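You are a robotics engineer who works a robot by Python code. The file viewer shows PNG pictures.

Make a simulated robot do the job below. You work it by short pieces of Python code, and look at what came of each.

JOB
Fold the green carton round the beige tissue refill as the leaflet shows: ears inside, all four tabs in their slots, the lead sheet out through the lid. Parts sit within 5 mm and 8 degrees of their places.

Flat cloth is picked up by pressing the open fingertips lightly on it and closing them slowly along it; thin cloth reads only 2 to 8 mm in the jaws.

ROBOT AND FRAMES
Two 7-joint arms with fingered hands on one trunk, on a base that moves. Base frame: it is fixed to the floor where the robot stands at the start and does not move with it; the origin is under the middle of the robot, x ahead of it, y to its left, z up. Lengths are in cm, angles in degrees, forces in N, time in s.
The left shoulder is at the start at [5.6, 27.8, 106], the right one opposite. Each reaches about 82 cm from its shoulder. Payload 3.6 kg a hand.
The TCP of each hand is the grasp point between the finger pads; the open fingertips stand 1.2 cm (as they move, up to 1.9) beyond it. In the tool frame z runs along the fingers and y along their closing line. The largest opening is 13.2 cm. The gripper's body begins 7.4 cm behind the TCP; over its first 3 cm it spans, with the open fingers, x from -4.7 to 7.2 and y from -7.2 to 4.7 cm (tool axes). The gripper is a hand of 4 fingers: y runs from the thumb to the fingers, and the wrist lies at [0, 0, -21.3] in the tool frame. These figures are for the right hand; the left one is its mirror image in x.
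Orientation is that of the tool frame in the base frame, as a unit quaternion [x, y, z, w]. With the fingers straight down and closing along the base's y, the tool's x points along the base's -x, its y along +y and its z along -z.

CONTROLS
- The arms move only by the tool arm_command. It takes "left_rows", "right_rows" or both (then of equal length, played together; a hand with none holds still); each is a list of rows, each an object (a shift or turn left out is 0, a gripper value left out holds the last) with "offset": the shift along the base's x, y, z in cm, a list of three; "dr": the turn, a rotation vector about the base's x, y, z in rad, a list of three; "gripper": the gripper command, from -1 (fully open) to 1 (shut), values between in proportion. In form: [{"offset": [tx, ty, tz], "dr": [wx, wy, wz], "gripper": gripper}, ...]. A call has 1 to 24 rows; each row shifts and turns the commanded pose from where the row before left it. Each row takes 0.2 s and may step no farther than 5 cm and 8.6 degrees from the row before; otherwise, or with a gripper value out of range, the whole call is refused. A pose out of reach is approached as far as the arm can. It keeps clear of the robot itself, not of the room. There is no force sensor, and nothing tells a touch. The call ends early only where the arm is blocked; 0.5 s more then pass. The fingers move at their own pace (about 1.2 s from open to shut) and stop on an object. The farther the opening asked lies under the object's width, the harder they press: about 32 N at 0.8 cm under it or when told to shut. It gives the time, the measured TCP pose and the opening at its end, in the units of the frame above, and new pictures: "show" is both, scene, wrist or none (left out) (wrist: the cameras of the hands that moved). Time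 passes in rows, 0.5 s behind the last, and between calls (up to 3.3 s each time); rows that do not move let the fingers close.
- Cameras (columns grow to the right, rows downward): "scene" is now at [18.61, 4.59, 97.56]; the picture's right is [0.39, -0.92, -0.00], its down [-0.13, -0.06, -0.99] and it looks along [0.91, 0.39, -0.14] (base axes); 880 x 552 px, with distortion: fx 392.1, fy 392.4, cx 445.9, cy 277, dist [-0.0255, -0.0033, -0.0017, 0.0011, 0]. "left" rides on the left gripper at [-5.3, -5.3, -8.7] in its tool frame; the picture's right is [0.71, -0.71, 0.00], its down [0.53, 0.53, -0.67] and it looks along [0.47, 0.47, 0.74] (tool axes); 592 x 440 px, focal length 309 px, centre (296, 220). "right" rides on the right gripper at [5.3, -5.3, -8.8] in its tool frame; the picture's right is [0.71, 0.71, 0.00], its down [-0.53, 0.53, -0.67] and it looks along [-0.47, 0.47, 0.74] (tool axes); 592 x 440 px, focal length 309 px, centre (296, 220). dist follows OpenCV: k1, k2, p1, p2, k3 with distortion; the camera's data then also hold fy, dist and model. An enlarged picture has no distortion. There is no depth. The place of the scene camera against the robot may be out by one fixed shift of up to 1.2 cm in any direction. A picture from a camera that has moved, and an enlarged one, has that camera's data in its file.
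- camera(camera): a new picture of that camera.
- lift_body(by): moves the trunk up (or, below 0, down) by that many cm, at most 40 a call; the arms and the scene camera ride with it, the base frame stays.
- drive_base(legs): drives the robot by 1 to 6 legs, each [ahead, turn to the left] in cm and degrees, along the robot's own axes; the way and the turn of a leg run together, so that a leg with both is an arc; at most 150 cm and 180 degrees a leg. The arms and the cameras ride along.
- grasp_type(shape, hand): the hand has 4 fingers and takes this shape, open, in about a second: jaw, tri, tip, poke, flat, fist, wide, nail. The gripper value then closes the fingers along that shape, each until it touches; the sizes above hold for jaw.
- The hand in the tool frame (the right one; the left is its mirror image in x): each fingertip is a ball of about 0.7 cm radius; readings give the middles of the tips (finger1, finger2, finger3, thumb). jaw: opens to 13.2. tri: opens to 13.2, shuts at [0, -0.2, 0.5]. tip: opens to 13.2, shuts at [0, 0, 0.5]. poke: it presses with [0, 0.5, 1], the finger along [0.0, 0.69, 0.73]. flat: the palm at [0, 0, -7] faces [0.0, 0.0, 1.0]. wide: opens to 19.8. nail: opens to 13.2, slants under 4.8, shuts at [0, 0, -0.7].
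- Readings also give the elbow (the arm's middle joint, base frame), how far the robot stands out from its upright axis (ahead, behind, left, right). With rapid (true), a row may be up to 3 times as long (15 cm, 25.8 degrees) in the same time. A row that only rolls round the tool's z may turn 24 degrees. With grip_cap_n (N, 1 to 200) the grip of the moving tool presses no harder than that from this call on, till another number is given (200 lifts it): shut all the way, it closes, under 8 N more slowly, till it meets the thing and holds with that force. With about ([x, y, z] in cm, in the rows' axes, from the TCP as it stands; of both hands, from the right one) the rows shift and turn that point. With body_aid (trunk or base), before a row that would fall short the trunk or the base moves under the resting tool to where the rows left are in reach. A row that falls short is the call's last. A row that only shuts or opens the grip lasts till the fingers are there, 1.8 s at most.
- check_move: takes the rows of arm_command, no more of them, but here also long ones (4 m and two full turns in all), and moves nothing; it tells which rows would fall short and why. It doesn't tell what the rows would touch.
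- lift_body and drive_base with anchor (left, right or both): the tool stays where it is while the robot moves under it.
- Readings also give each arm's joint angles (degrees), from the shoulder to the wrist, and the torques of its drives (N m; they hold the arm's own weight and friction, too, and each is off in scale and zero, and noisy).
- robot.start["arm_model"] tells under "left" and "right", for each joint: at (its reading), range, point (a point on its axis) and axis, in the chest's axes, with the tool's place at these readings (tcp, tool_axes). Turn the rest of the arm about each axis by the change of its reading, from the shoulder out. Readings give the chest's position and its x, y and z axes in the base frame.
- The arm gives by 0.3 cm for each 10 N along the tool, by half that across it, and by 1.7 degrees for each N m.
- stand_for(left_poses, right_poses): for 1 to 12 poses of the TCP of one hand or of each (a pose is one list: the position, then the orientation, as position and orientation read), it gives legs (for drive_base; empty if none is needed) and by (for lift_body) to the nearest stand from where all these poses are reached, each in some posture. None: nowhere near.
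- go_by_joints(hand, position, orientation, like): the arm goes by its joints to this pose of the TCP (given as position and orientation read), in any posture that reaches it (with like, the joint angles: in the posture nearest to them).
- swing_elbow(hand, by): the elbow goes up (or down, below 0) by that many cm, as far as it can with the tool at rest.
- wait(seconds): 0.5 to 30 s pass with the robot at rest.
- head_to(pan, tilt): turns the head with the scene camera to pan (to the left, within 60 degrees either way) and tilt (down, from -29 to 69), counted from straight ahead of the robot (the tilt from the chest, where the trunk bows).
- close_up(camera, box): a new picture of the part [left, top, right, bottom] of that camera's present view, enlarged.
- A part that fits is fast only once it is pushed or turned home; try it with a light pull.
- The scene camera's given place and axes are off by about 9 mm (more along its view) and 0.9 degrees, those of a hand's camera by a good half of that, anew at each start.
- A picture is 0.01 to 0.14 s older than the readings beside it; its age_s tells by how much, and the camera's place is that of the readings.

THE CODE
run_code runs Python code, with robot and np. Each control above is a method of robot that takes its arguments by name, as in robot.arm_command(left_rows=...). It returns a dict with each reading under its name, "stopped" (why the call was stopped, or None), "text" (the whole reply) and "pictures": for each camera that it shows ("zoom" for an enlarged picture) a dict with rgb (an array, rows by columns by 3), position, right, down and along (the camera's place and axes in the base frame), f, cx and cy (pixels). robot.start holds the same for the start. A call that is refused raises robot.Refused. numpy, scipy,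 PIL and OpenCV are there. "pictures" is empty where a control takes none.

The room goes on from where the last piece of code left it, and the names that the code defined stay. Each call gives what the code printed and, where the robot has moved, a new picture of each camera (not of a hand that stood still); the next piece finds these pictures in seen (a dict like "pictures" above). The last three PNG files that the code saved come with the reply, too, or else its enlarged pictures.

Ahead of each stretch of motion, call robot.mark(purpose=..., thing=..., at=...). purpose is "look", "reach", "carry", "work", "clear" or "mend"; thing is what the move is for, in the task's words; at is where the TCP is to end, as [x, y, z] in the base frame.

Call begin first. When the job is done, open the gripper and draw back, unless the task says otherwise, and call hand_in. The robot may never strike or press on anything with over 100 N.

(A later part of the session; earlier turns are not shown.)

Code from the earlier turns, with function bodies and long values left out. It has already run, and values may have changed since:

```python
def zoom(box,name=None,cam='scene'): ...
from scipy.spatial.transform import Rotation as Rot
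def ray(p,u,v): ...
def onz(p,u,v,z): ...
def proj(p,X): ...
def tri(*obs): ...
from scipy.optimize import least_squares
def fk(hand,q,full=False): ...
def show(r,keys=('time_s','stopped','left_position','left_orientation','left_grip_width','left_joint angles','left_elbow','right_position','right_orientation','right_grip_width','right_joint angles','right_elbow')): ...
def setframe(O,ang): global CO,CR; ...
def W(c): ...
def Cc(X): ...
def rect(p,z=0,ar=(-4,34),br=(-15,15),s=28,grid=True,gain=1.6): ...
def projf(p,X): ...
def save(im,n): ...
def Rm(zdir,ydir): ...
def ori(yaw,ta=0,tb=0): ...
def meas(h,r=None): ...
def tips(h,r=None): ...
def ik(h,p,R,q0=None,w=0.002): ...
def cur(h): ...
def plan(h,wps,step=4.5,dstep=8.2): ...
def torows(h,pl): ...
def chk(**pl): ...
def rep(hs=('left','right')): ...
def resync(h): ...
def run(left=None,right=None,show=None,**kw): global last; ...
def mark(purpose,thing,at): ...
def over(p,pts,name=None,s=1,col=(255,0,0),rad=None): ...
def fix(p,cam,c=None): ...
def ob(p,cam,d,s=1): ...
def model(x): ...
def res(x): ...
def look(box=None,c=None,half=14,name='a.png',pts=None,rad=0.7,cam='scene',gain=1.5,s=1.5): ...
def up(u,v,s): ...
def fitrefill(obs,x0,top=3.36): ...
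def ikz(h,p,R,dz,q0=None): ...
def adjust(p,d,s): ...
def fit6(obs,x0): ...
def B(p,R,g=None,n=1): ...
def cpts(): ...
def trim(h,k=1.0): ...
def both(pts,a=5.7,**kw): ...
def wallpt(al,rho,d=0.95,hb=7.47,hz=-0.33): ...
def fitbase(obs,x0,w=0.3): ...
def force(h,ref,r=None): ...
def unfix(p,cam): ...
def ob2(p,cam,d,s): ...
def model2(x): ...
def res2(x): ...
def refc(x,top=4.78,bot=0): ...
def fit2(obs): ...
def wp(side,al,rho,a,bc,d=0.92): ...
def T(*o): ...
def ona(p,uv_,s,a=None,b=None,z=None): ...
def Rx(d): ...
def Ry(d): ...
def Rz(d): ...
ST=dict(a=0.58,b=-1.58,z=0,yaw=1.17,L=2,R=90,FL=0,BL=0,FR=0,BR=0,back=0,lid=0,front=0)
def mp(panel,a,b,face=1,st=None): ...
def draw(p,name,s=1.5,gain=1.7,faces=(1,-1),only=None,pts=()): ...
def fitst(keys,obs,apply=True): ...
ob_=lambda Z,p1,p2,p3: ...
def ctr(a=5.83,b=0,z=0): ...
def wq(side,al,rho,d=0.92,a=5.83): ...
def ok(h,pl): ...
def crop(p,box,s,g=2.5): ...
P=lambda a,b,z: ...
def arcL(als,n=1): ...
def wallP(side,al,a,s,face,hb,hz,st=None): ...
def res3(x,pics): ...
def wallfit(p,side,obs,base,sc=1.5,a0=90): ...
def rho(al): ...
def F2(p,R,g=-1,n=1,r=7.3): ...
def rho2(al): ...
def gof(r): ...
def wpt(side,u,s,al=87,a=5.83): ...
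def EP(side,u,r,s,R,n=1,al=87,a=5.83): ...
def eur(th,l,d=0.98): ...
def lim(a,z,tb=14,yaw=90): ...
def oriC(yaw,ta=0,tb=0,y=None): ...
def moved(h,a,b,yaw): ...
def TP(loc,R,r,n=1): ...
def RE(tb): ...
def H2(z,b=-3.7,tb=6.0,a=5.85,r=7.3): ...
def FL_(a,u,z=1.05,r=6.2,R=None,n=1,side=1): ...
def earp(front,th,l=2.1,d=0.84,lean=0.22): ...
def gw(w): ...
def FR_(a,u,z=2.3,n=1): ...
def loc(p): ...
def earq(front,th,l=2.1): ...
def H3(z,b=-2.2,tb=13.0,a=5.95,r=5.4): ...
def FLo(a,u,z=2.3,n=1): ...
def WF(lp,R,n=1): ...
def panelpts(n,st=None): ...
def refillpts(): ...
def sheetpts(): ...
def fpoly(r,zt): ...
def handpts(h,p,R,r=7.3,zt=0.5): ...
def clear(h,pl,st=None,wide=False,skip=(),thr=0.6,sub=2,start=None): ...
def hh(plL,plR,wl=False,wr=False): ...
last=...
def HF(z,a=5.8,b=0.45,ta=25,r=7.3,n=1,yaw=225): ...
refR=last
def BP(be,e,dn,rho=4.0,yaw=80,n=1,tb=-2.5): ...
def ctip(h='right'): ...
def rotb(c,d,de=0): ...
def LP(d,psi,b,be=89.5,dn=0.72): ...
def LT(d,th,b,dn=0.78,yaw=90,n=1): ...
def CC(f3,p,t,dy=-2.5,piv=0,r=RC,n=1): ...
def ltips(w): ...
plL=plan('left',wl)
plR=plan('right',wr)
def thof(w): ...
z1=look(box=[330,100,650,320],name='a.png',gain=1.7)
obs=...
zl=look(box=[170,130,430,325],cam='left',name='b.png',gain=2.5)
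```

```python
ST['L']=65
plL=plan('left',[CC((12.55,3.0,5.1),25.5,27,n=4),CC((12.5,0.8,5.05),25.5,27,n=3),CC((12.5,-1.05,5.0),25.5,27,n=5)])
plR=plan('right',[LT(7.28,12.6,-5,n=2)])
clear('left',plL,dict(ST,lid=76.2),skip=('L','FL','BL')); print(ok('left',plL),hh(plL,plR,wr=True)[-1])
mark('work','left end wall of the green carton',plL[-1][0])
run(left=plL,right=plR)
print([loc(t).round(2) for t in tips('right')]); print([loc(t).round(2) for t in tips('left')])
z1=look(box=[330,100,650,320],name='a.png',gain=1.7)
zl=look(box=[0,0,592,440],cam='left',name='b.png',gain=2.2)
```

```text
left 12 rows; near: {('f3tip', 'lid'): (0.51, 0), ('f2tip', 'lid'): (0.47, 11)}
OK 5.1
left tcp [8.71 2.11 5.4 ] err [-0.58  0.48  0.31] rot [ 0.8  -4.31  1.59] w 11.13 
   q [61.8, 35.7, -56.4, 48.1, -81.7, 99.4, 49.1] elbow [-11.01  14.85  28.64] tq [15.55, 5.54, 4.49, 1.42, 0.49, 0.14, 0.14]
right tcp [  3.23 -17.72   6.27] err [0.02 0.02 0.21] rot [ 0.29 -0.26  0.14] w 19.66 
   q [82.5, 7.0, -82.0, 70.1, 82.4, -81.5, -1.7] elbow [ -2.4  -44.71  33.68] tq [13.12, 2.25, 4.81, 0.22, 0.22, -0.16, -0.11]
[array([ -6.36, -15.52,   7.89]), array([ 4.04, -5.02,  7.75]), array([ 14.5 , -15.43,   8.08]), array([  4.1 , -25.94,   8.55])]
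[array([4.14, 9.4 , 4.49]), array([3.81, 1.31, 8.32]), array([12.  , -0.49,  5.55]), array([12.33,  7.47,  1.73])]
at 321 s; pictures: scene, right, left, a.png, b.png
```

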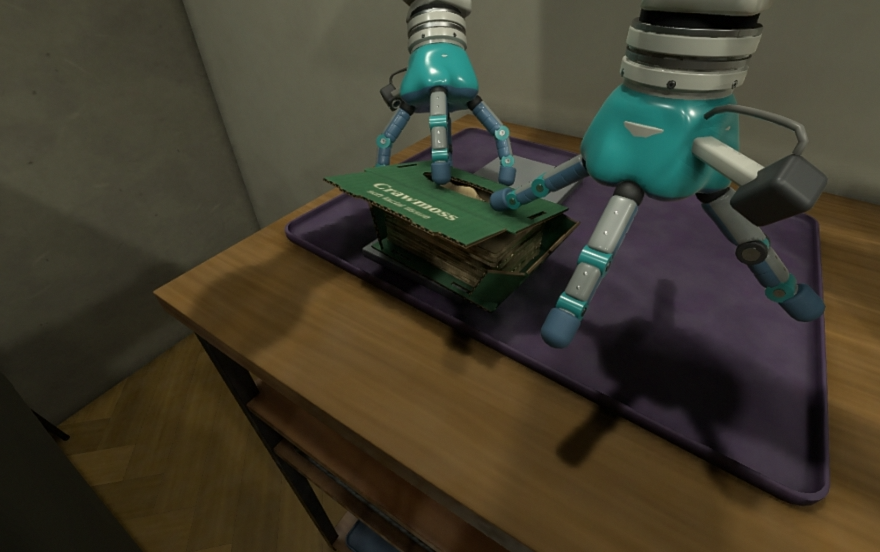

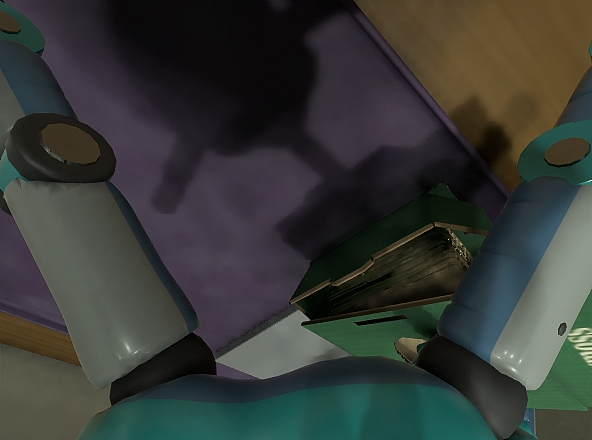

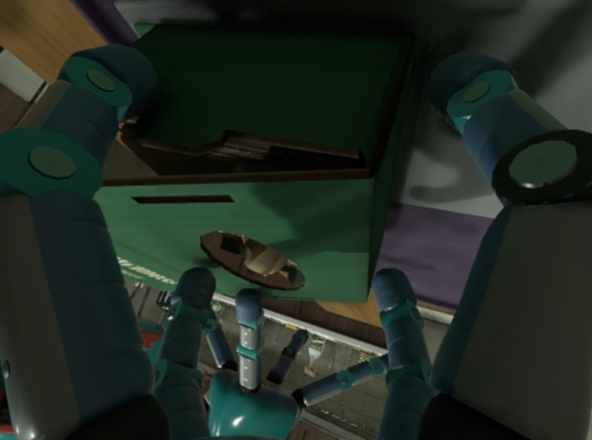

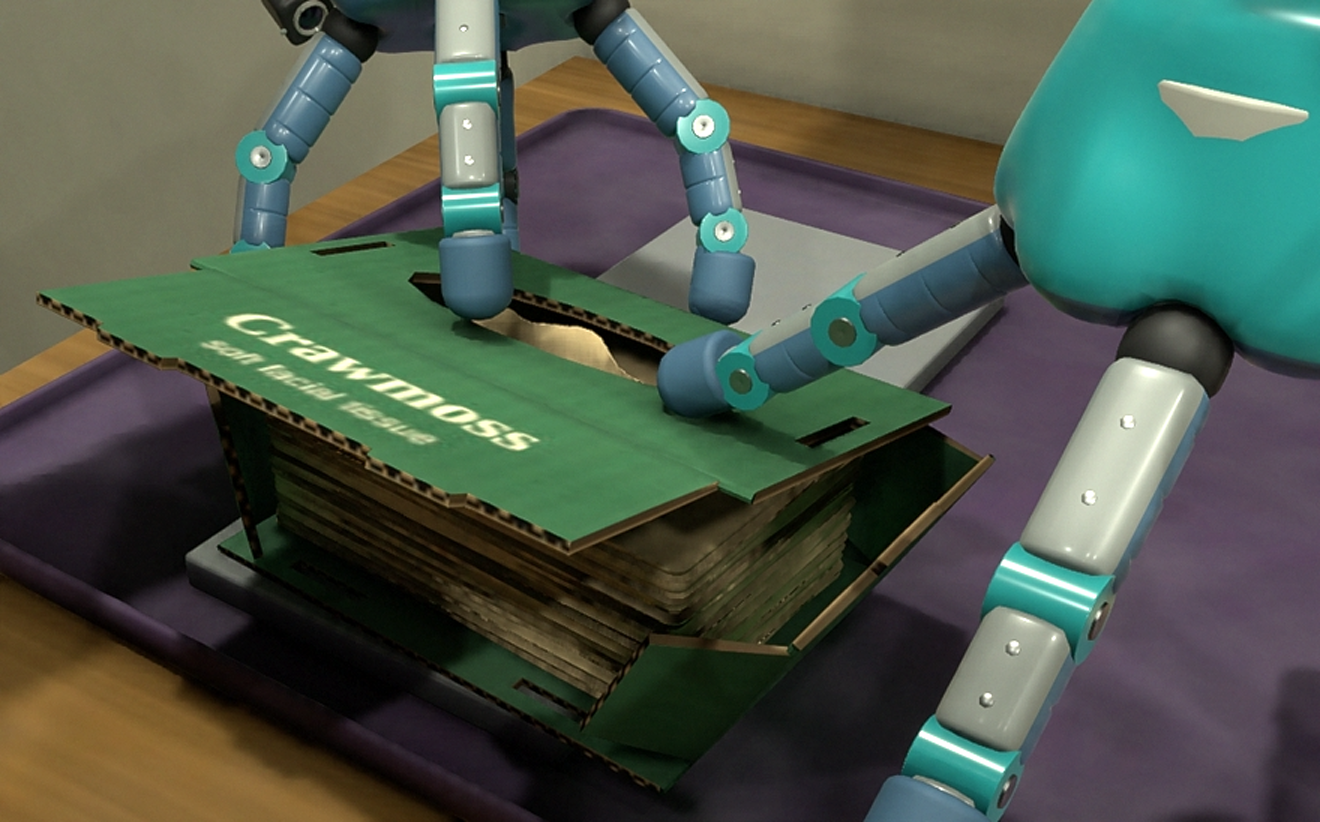

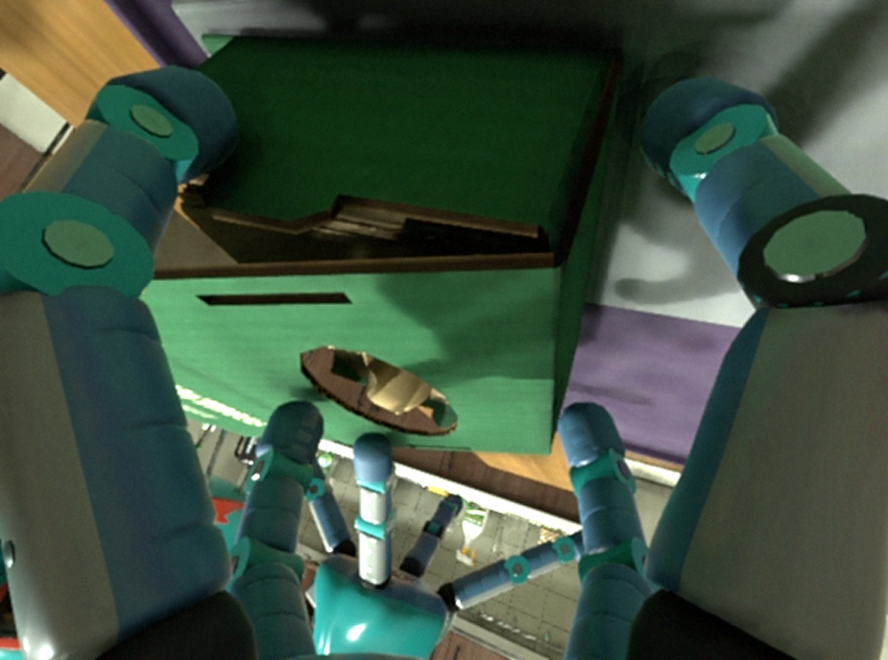

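```python
print(last['text'][:200])
resync('left')
zl=look(box=[110,10,430,250],cam='left',name='b.png',gain=3.5)
print(loc(Cc(zl['position'])))
zs=look(box=[355,170,455,270],name='a.png',gain=3.0)
```

```text
time_s: 321.4
left_position: [97.52, 35.4, 93.4]
left_orientation: [0.715, -0.64, -0.154, 0.235]
left_grip_width: 11.13
left_shape: jaw
left_fingertips: [[-6.4, 0.01, 0.48], [0.01, 6.27, 0.51], [6.28,
[12.05 14.7   9.41]
at 321 s; pictures: b.png, a.png
```

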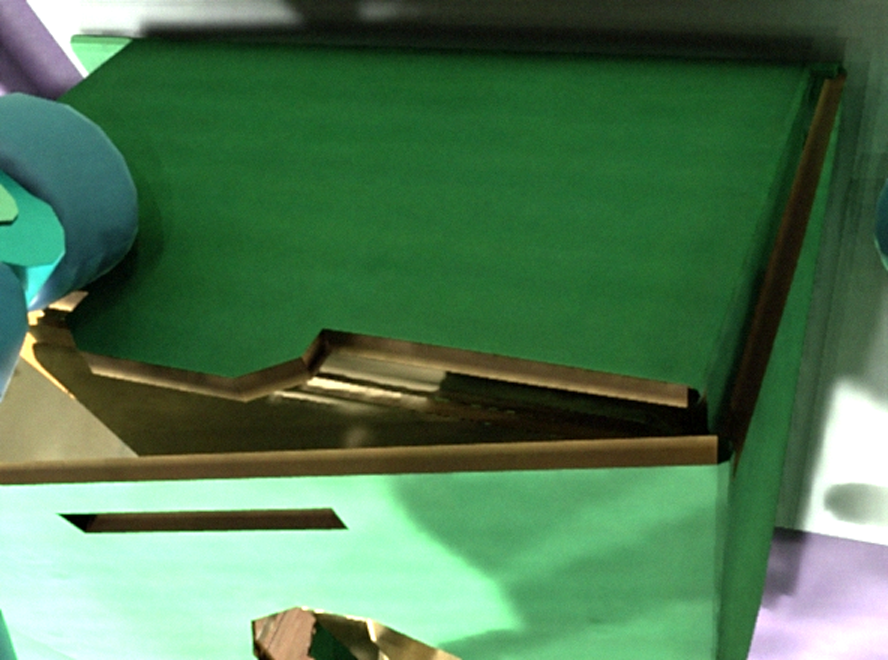

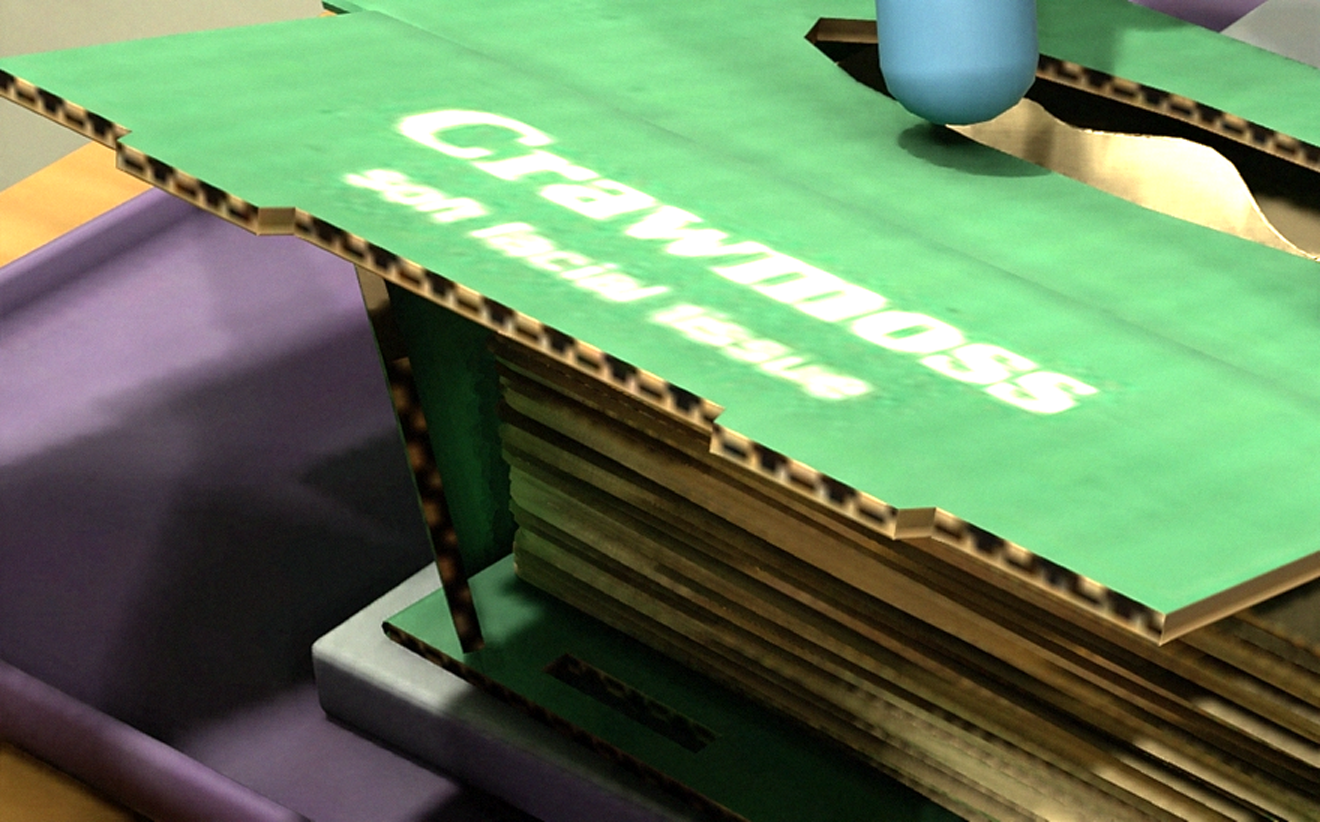

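```python
def pnp(p,obs,keys,wt=2.0,wr=1.5,apply=True,wk=0.05):
    "fit small camera correction + carton angles; obs=((panel,a,b,face),(u,v))"
    def cam(x):
        q=dict(p); Rr=Rot.from_rotvec(np.radians(x[3:6])).as_matrix(); q['position']=p['position']+CR@x[:3]
        for k in('right','down','along'): q[k]=Rr@np.array(p[k])
        return q
    k0=np.array([ST[k] for k in keys],float)
    def mk(x): d=dict(ST); d.update(zip(keys,x[6:])); return d
    f=lambda x:np.r_[np.concatenate([projf(cam(x),W(mp(*P_,st=mk(x))))[0]-up(*uv_,1.5) for P_,uv_ in obs]),wt*x[:3],wr*x[3:6],wk*(x[6:]-k0)]
    s=least_squares(f,np.r_[np.zeros(6),k0]); cov=np.linalg.inv(s.jac.T@s.jac)
    print('res',s.fun[:2*len(obs)].round(1)); print('cam',s.x[:6].round(2),{k:(round(float(v),2),round(float(np.sqrt(cov[6+i,6+i])),2)) for i,(k,v) in enumerate(zip(keys,s.x[6:]))})
    if apply: ST.update(zip(keys,map(float,s.x[6:])))
    return cam(s.x)
obs=[(z1,('lid',26.96,-8.32,-1),(751,495),1.5),(z1,('lid',16.46,-8.32,-1),(951,404),1.5),(z1,('lid',26.96,8.32,-1),(191,259),1.5),
(z1,('front',32.35,-7.6,-1),(570,541),1.5),(z1,('front',32.35,7.6,-1),(38,290),1.5),
(z1,('base',0,-7.6,1),(663,786),1.5),(z1,('base',0,7.6,1),(218,546),1.5)]
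fitst(['back','lid','front'],obs)
ol=[(('lid',16.58,8.32,-1),(716,463)),(('lid',16.58,8.32,1),(716,436)),(('lid',23.35,7.8,-1),(60,514)),(('lid',20.3,7.8,-1),(331,509)),(('lid',20.3,7.39,-1),(347,528)),(('lid',23.35,7.39,-1),(85,532)),
(('base',0,7.6,1),(73,43)),(('L',10.69,12.9,-1),(687,388)),(('L',10.69,12.9,1),(687,407)),(('L',6.8,13.7,-1),(234,377)),(('L',6.8,13.7,1),(244,400)),(('L',4.85,13.7,-1),(86,353)),(('L',4.85,13.7,1),(93,373)),(('L',7.2,12.9,-1),(323,329)),(('back',11.0,7.6,-1),(843,78)),(('back',11.0,7.6,1),(823,78))]
ST['L']=79
c_=pnp(zl,ol,['L']); c_['rgb']=zl['rgb']; draw(c_,'b.png',gain=3.5,only=('L','lid','back','base'),pts=tips('left'))
```

```text
res [ 0.8 -1.3 -0.2 -1.8  1.   1.9  1.3 -0.3 -3.3  0.6  0.1 -0.7  1.4 -1. ]
{'back': 89.68, 'lid': 76.67, 'front': -1.22}
res [ 0.3  5.7  0.2  4.5 -1.5 -1.2 -3.7 -0.8 -3.7 -0.8 -1.3 -1.6  0.6  5.2
  0.1 -3.5 -0.6  0.2  6.9  1.4  8.1  0.9 -4.4 -2.3  1.2 -1.2 -0.6 -1.1
  0.5 -2.7 -3.4 -3.3]
cam [-0.22 -0.08 -0.21 -0.59  0.15  0.71] {'L': (79.25, 0.1)}
at 321 s; pictures: b.png
```

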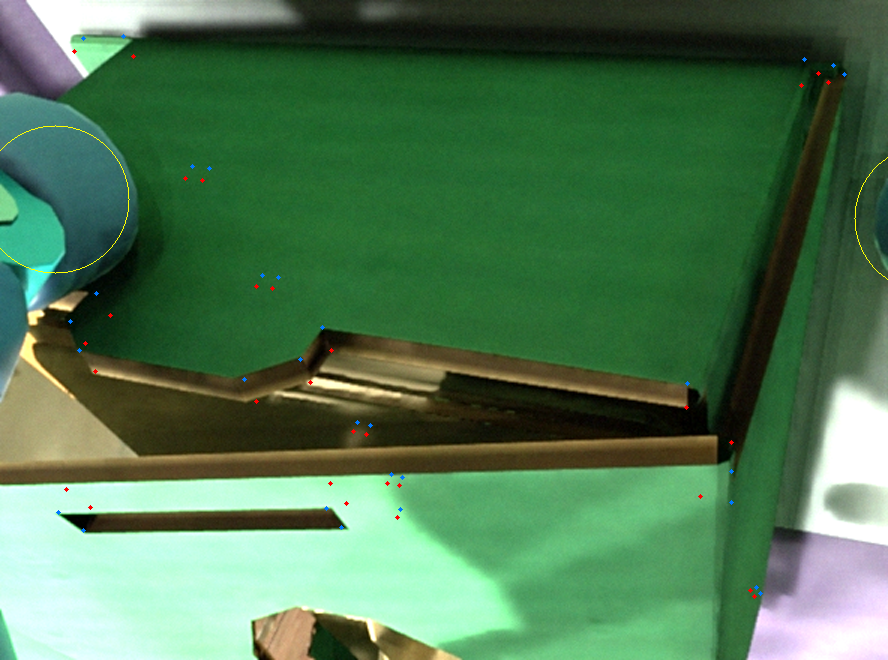

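```python
w=CC((12.1,-1.35,5.0),23.5,27); print(ltips(w))
plL=plan('left',[(w[0],w[1],w[2],5)])
print(ok('left',plL))
mark('work','left end wall of the green carton',plL[-1][0])
run(left=plL)
print([loc(t).round(2) for t in tips('left')])
zl=look(box=[110,10,430,250],cam='left',name='b.png',gain=3.5)
z1=look(box=[330,100,650,320],name='a.png',gain=1.7)
```

```text
[[ 4.35  8.55  4.12]
 [ 4.01  0.62  8.17]
 [12.1  -1.35  5.  ]
 [12.45  6.58  0.96]]
OK
left tcp [8.92 1.37 4.89] err [ 0.12  0.07 -0.08] rot [-0.55 -0.13  0.29] w 11.08 
   q [63.1, 32.1, -56.9, 40.9, -81.1, 101.4, 45.7] elbow [-9.82 12.44 28.28] tq [16.54, 4.83, 4.07, 1.48, 0.52, 0.14, 0.17]
[array([4.48, 8.49, 4.07]), array([4.15, 0.71, 8.08]), array([12.22, -1.24,  5.05]), array([12.44,  6.6 ,  0.98])]
at 323 s; pictures: scene, left, b.png, a.png
```

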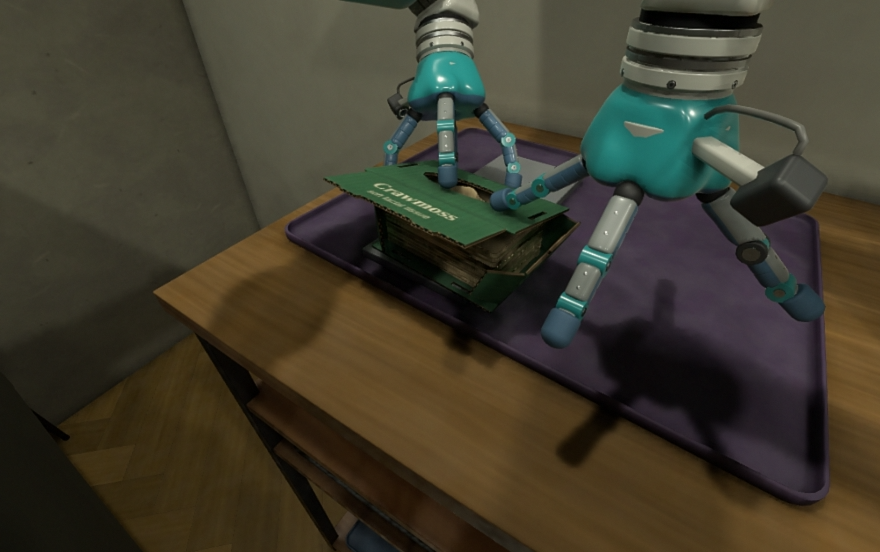

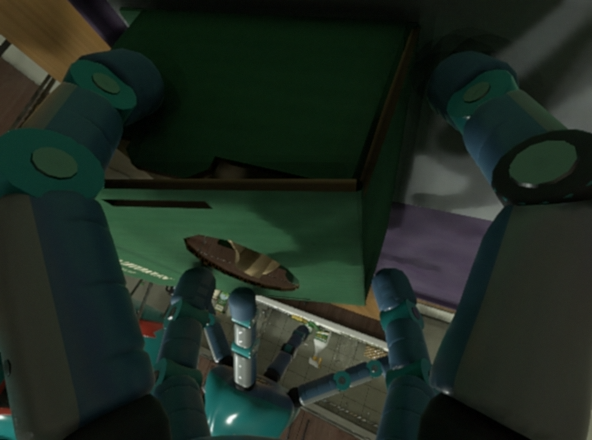

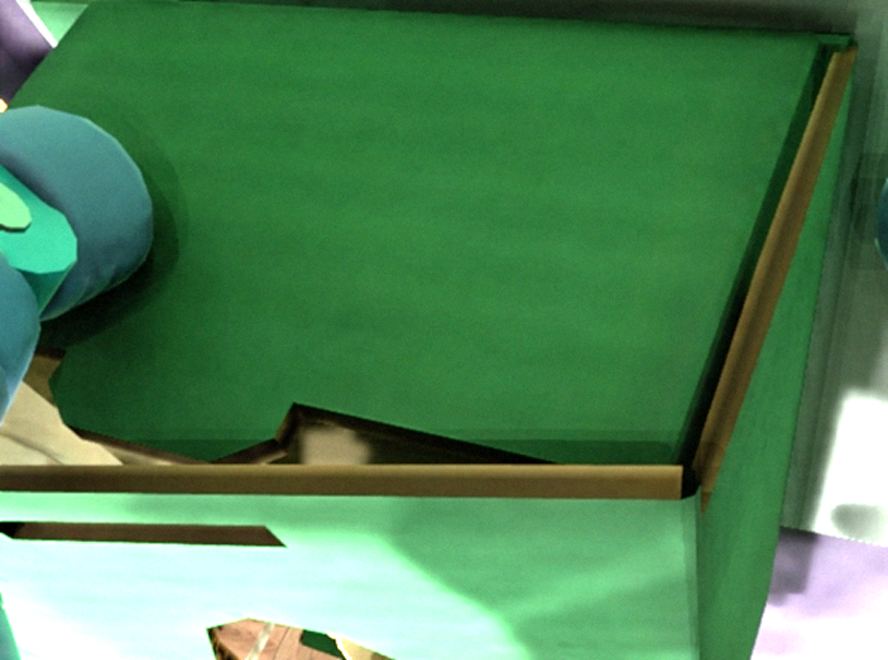

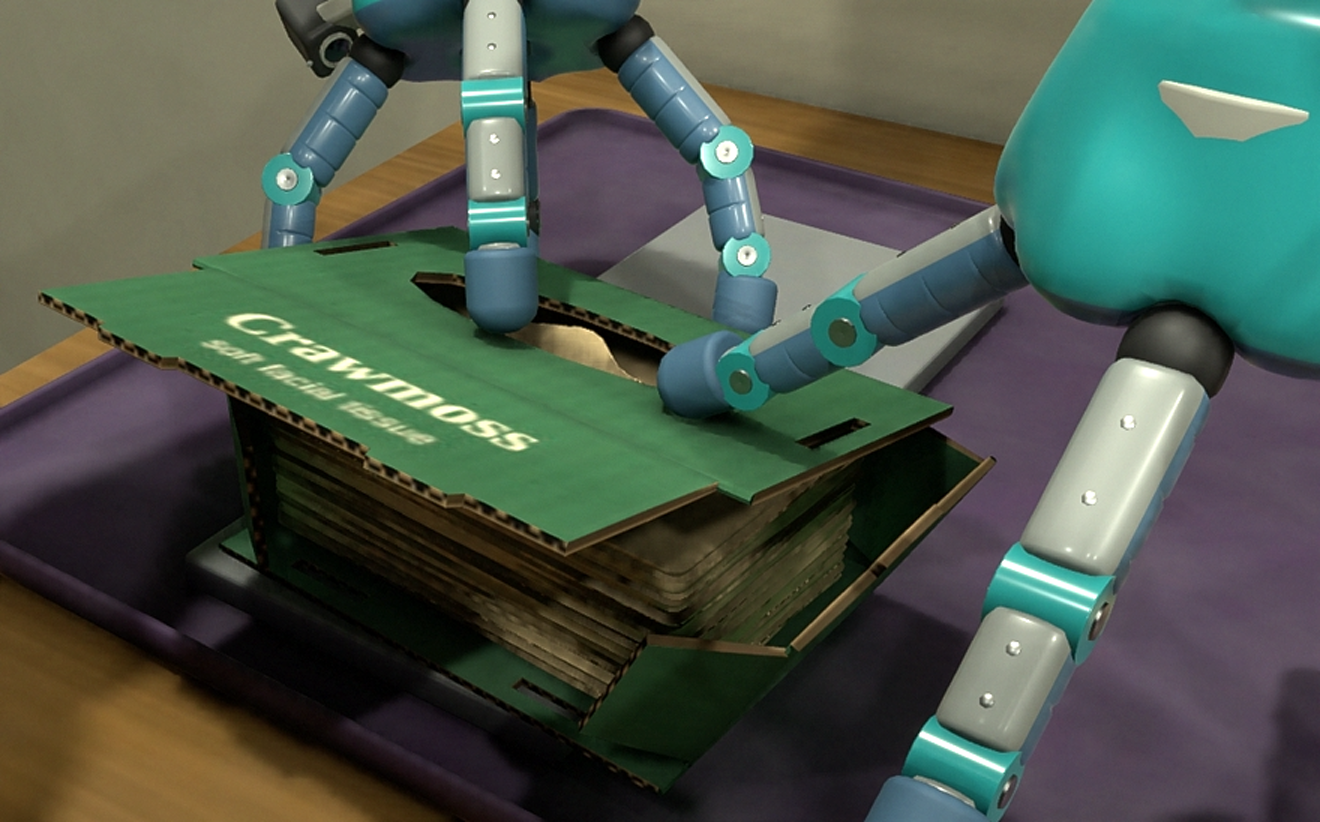

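```python
obs=[(z1,('lid',26.96,-8.32,-1),(750,495),1.5),(z1,('lid',16.46,-8.32,-1),(953,407),1.5),(z1,('lid',26.96,8.32,-1),(193,259),1.5),
(z1,('front',32.35,-7.6,-1),(567,541),1.5),(z1,('front',32.35,7.6,-1),(39,289),1.5),
(z1,('base',0,-7.6,1),(662,786),1.5),(z1,('base',0,7.6,1),(219,545),1.5),(z1,('R',0.96,-12.9,-1),(798,653),1.5),(z1,('R',10.69,-12.9,-1),(997,461),1.5)]
fitst(['a','b','yaw','back','lid','front','R'],obs)
ol=[(('lid',16.58,8.32,-1),(682,497)),(('lid',16.58,8.32,1),(682,466)),(('lid',20.3,7.8,-1),(266,526)),(('lid',20.3,7.39,-1),(287,546)),(('lid',23.35,7.39,-1),(12,539)),
(('base',0,7.6,1),(32,8)),(('L',4.85,13.7,-1),(66,426)),(('L',7.2,12.9,-1),(295,405)),(('L',7.2,13.35,-1),(277,438)),(('back',11.0,7.6,-1),(856,48)),(('back',11.0,7.6,1),(835,50))]
ST['L']=89
c_=pnp(zl,ol,['L']); c_['rgb']=zl['rgb']; draw(c_,'b.png',gain=3.5,only=('L','lid','back','base'))
za=look(box=[330,10,430,200],cam='left',name='a.png',gain=3.5)
zs=look(box=[365,195,435,265],name='c.png',gain=3.5); draw(zs,'c.png',gain=4,only=('L','FL','base'))
```

```text
res [ 0.7 -0.5  0.  -2.   1.3  1.   0.8  0.  -3.1  0.1  0.5 -0.2  2.8 -1.3
 -1.4  1.4 -1.2  1.4]
{'a': 0.18, 'b': -1.97, 'yaw': -4.12, 'back': 90.19, 'lid': 76.05, 'front': -1.06, 'R': 65.96}
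res [ 0.7  3.9  1.7  2.3 -3.3  0.2 -3.4 -0.6 -1.   0.3  0.   2.9  2.4 -3.1
  3.9 -4.3  2.2  0.2  0.6 -0.3 -4.5 -2.6]
cam [-0.24 -0.13 -0.09 -0.71 -0.32  0.88] {'L': (88.91, 0.14)}
at 323 s; pictures: b.png, a.png, c.png
```

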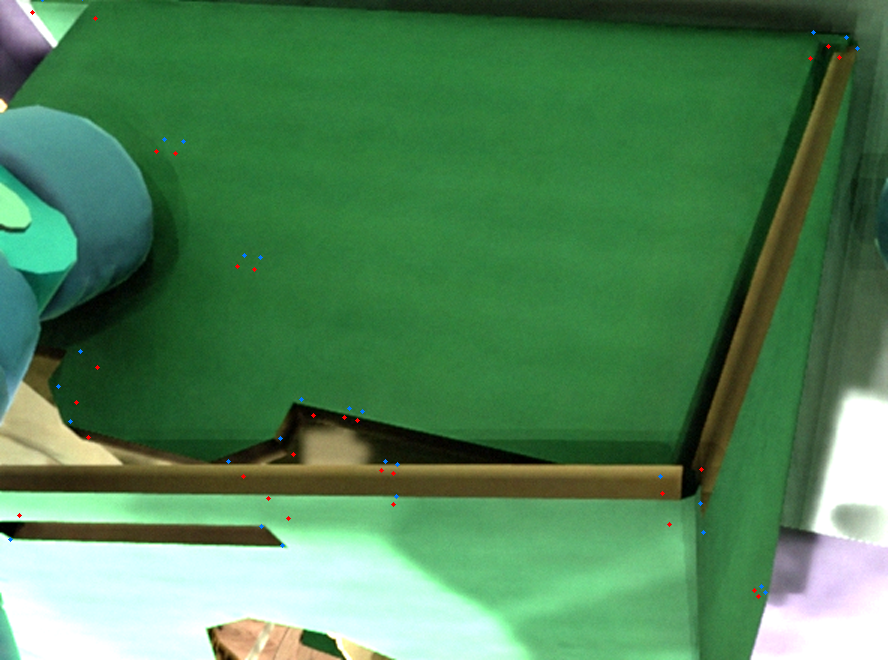

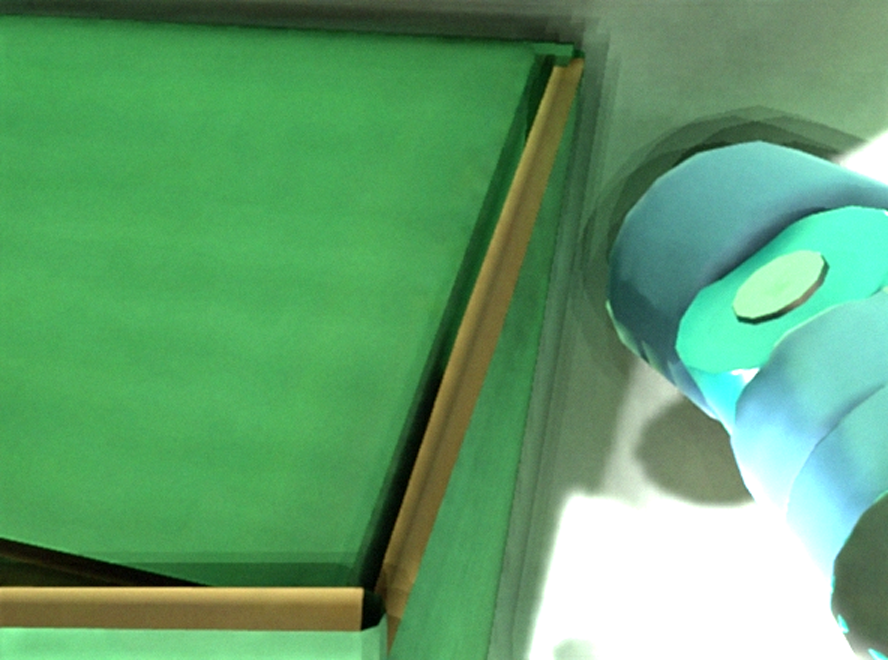

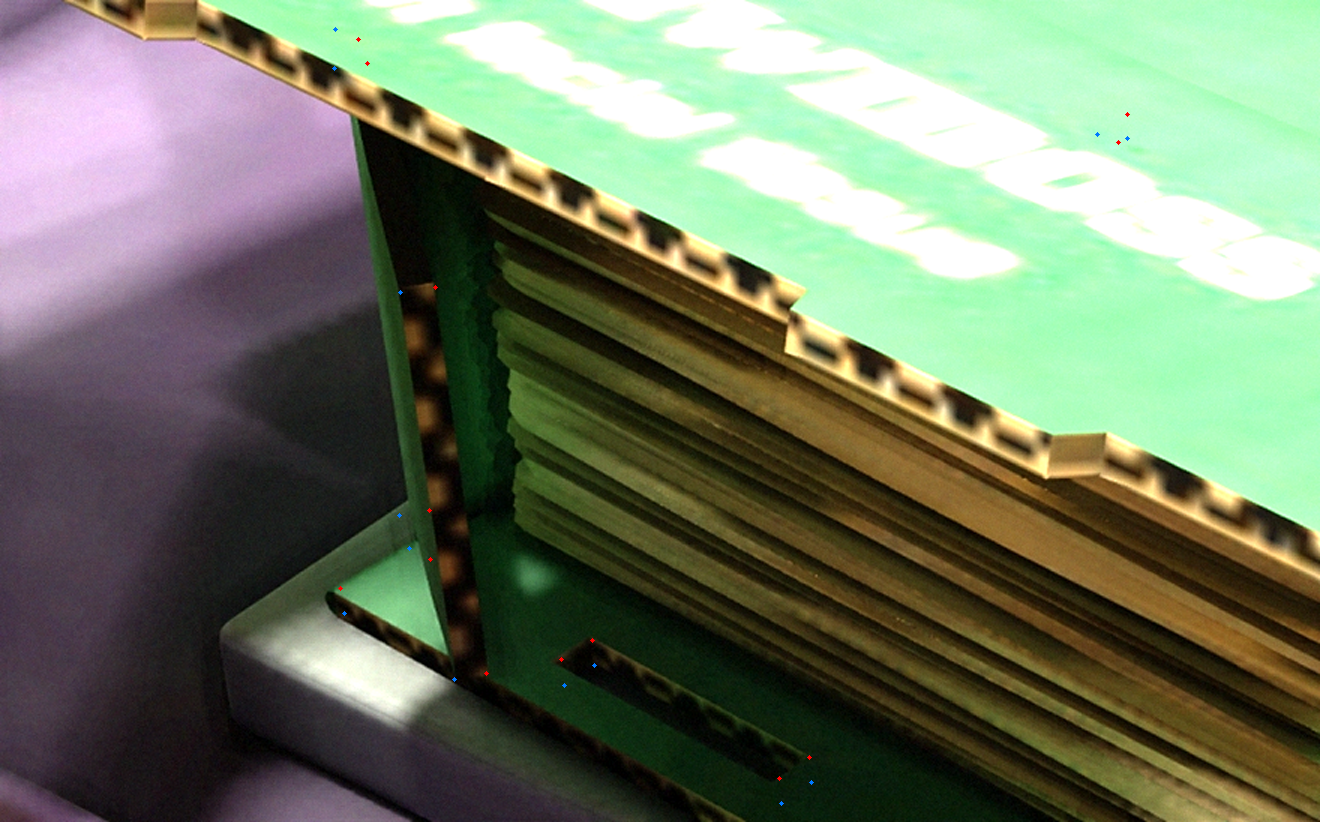

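```python
def RT(lp,yaw=90,n=1,tb=-2.5): return WF(np.array(lp,float)-[0,0.28,0.3],oriC(yaw,0,tb),n)
pL,RL=cur('left'); ea=Rz(ST['yaw'])@np.array([1.,0,0]); eb=Rz(ST['yaw'])@np.array([0,1.,0])
plL=plan('left',[(pL-0.25*ea,None,None,2)])
t2=loc(tips('right')[1]); print(t2)
plR=plan('right',[(None,None,None,2),RT(t2+[0.1,-0.1,0.6],n=2),RT((4.8,-9.5,8.3),n=2),RT((5.6,-12.0,6.4),n=2),RT((6.0,-11.6,3.6),n=2),RT((6.0,-10.2,3.4),n=2),RT((6.0,-8.85,3.4),n=5)])
clear('right',plR,dict(ST,lid=75),wide=True,thr=0.5); print(ok('right',plR))
mark('work','right end wall of the green carton',plR[-1][0])
run(left=plL,right=plR)
print([loc(t).round(2) for t in tips('right')]); print([loc(t).round(2) for t in tips('left')])
z1=look(box=[330,100,650,320],name='a.png',gain=1.7)
zs=look(box=[470,180,600,290],name='b.png',gain=2.2)
```

```text
[ 4.04 -4.98  7.74]
right 17 rows; near: {('f2tip', 'lid'): (-0.75, 0), ('f2', 'lid'): (-0.56, 1), ('f2tip', 'R'): (-0.75, 16), ('f2', 'R'): (-0.6, 16)}
OK
left tcp [8.7  1.4  4.84] err [ 0.16  0.08 -0.13] rot [-0.48  0.01  0.42] w 11.14 
   q [62.8, 32.7, -56.8, 42.4, -80.8, 101.5, 46.5] elbow [-10.    12.76  28.24] tq [15.42, 5.36, 3.81, 1.31, 0.18, 0.19, 0.1]
right tcp [  4.71 -21.85   2.05] err [-0.06 -0.11  0.1 ] rot [-0.2  -0.15 -0.31] w 19.65 
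   q [77.6, 11.7, -84.7, 72.4, 79.3, -78.1, -3.2] elbow [ -2.13 -47.87  31.6 ] tq [14.71, 2.27, 5.42, -0.31, 0.13, -0.03, -0.03]
[array([ -4.5 , -19.39,   3.68]), array([ 5.96, -9.16,  3.35]), array([ 16.37, -19.45,   3.85]), array([  5.89, -29.88,   4.42])]
[array([4.16, 8.7 , 3.93]), array([3.9 , 0.75, 8.04]), array([11.98, -1.1 ,  4.98]), array([12.1 ,  6.74,  0.92])]
at 327 s; pictures: scene, right, a.png, b.png
```

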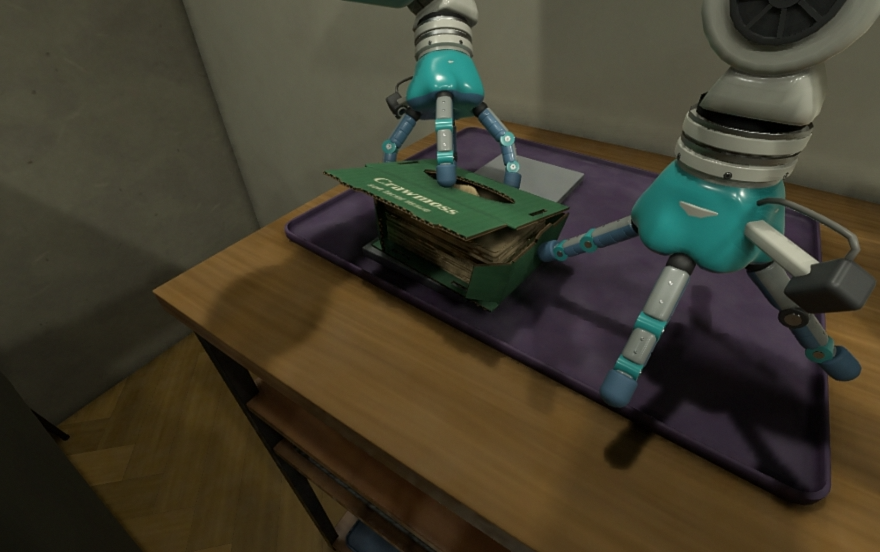

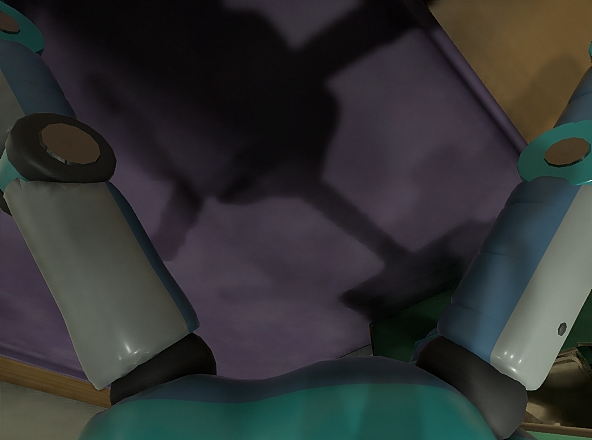

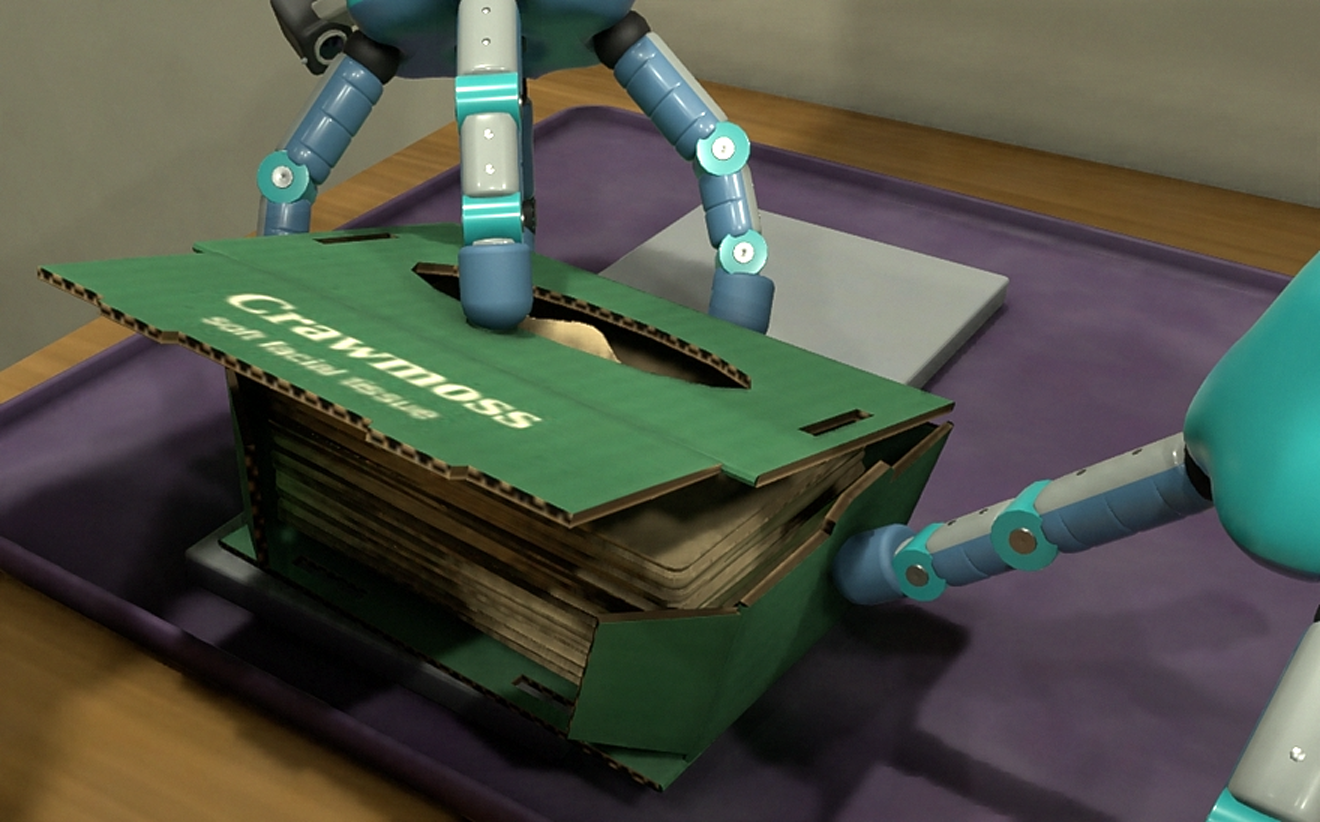

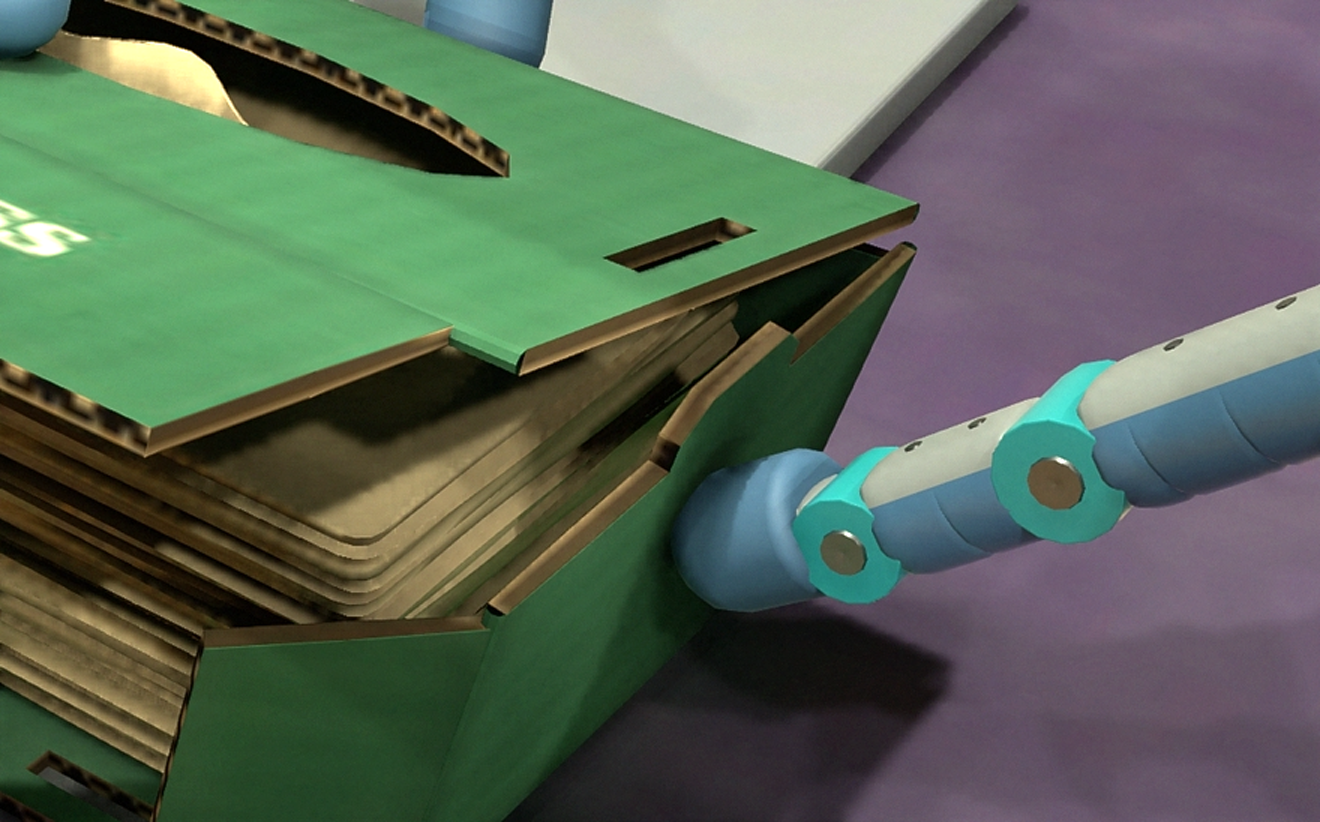

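```python
obs=[(z1,('lid',26.96,-8.32,-1),(755,477),1.5),(z1,('lid',26.96,8.32,-1),(194,243),1.5),
(z1,('front',32.35,-7.6,-1),(572,513),1.5),(z1,('front',32.35,7.6,-1),(39,267),1.5),
(z1,('base',0,-7.6,1),(662,785),1.5),(z1,('base',0,7.6,1),(220,542),1.5),
(zs,('lid',20.3,-7.39,-1),(722,218),1.5),(zs,('lid',20.3,-7.8,-1),(756,231),1.5),(zs,('lid',23.35,-7.39,-1),(605,258),1.5),(zs,('lid',23.35,-7.8,-1),(639,271),1.5),
(zs,('R',0.96,-12.9,-1),(507,615),1.5),(zs,('R',10.69,-12.9,-1),(914,252),1.5),(zs,('R',6.8,-13.7,1),(770,322),1.5),(zs,('R',6.8,-13.7,-1),(789,334),1.5),(zs,('R',4.85,-13.7,1),(691,389),1.5),(zs,('FR',-1.9,-12.06,-1),(202,647),1.5)]
fitst(['a','b','yaw','back','lid','front','R','FR'],obs)
draw(zs,'b.png',gain=2.2,only=('R','lid','FR'),pts=[tips('right')[1]])
print([loc(t).round(2) for t in tips('right')][1]); print([loc(t).round(2) for t in tips('left')])
zc=look(box=[365,195,435,265],name='c.png',gain=3.5); draw(zc,'c.png',gain=4,only=('L','FL','base'))
```

```text
res [ 0.9 -1.4  2.   0.6  1.2  0.7 -2.2 -0.6  0.9 -2.5  2.2 -2.2  1.  -0.3
 -0.9 -1.2 -0.2  0.8 -1.1  0.6 -3.4  4.   1.3  0.2 -1.  -1.2  0.1 -1.3
 -4.   2.3  6.  -0.5]
{'a': 0.2, 'b': -1.95, 'yaw': -4.18, 'back': 89.82, 'lid': 74.91, 'front': -0.61, 'R': 80.53, 'FR': 52.24}
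[ 5.95 -9.17  3.35]
[array([4.13, 8.68, 3.93]), array([3.88, 0.74, 8.04]), array([11.96, -1.11,  4.98]), array([12.08,  6.73,  0.92])]
at 327 s; pictures: b.png, c.png
```

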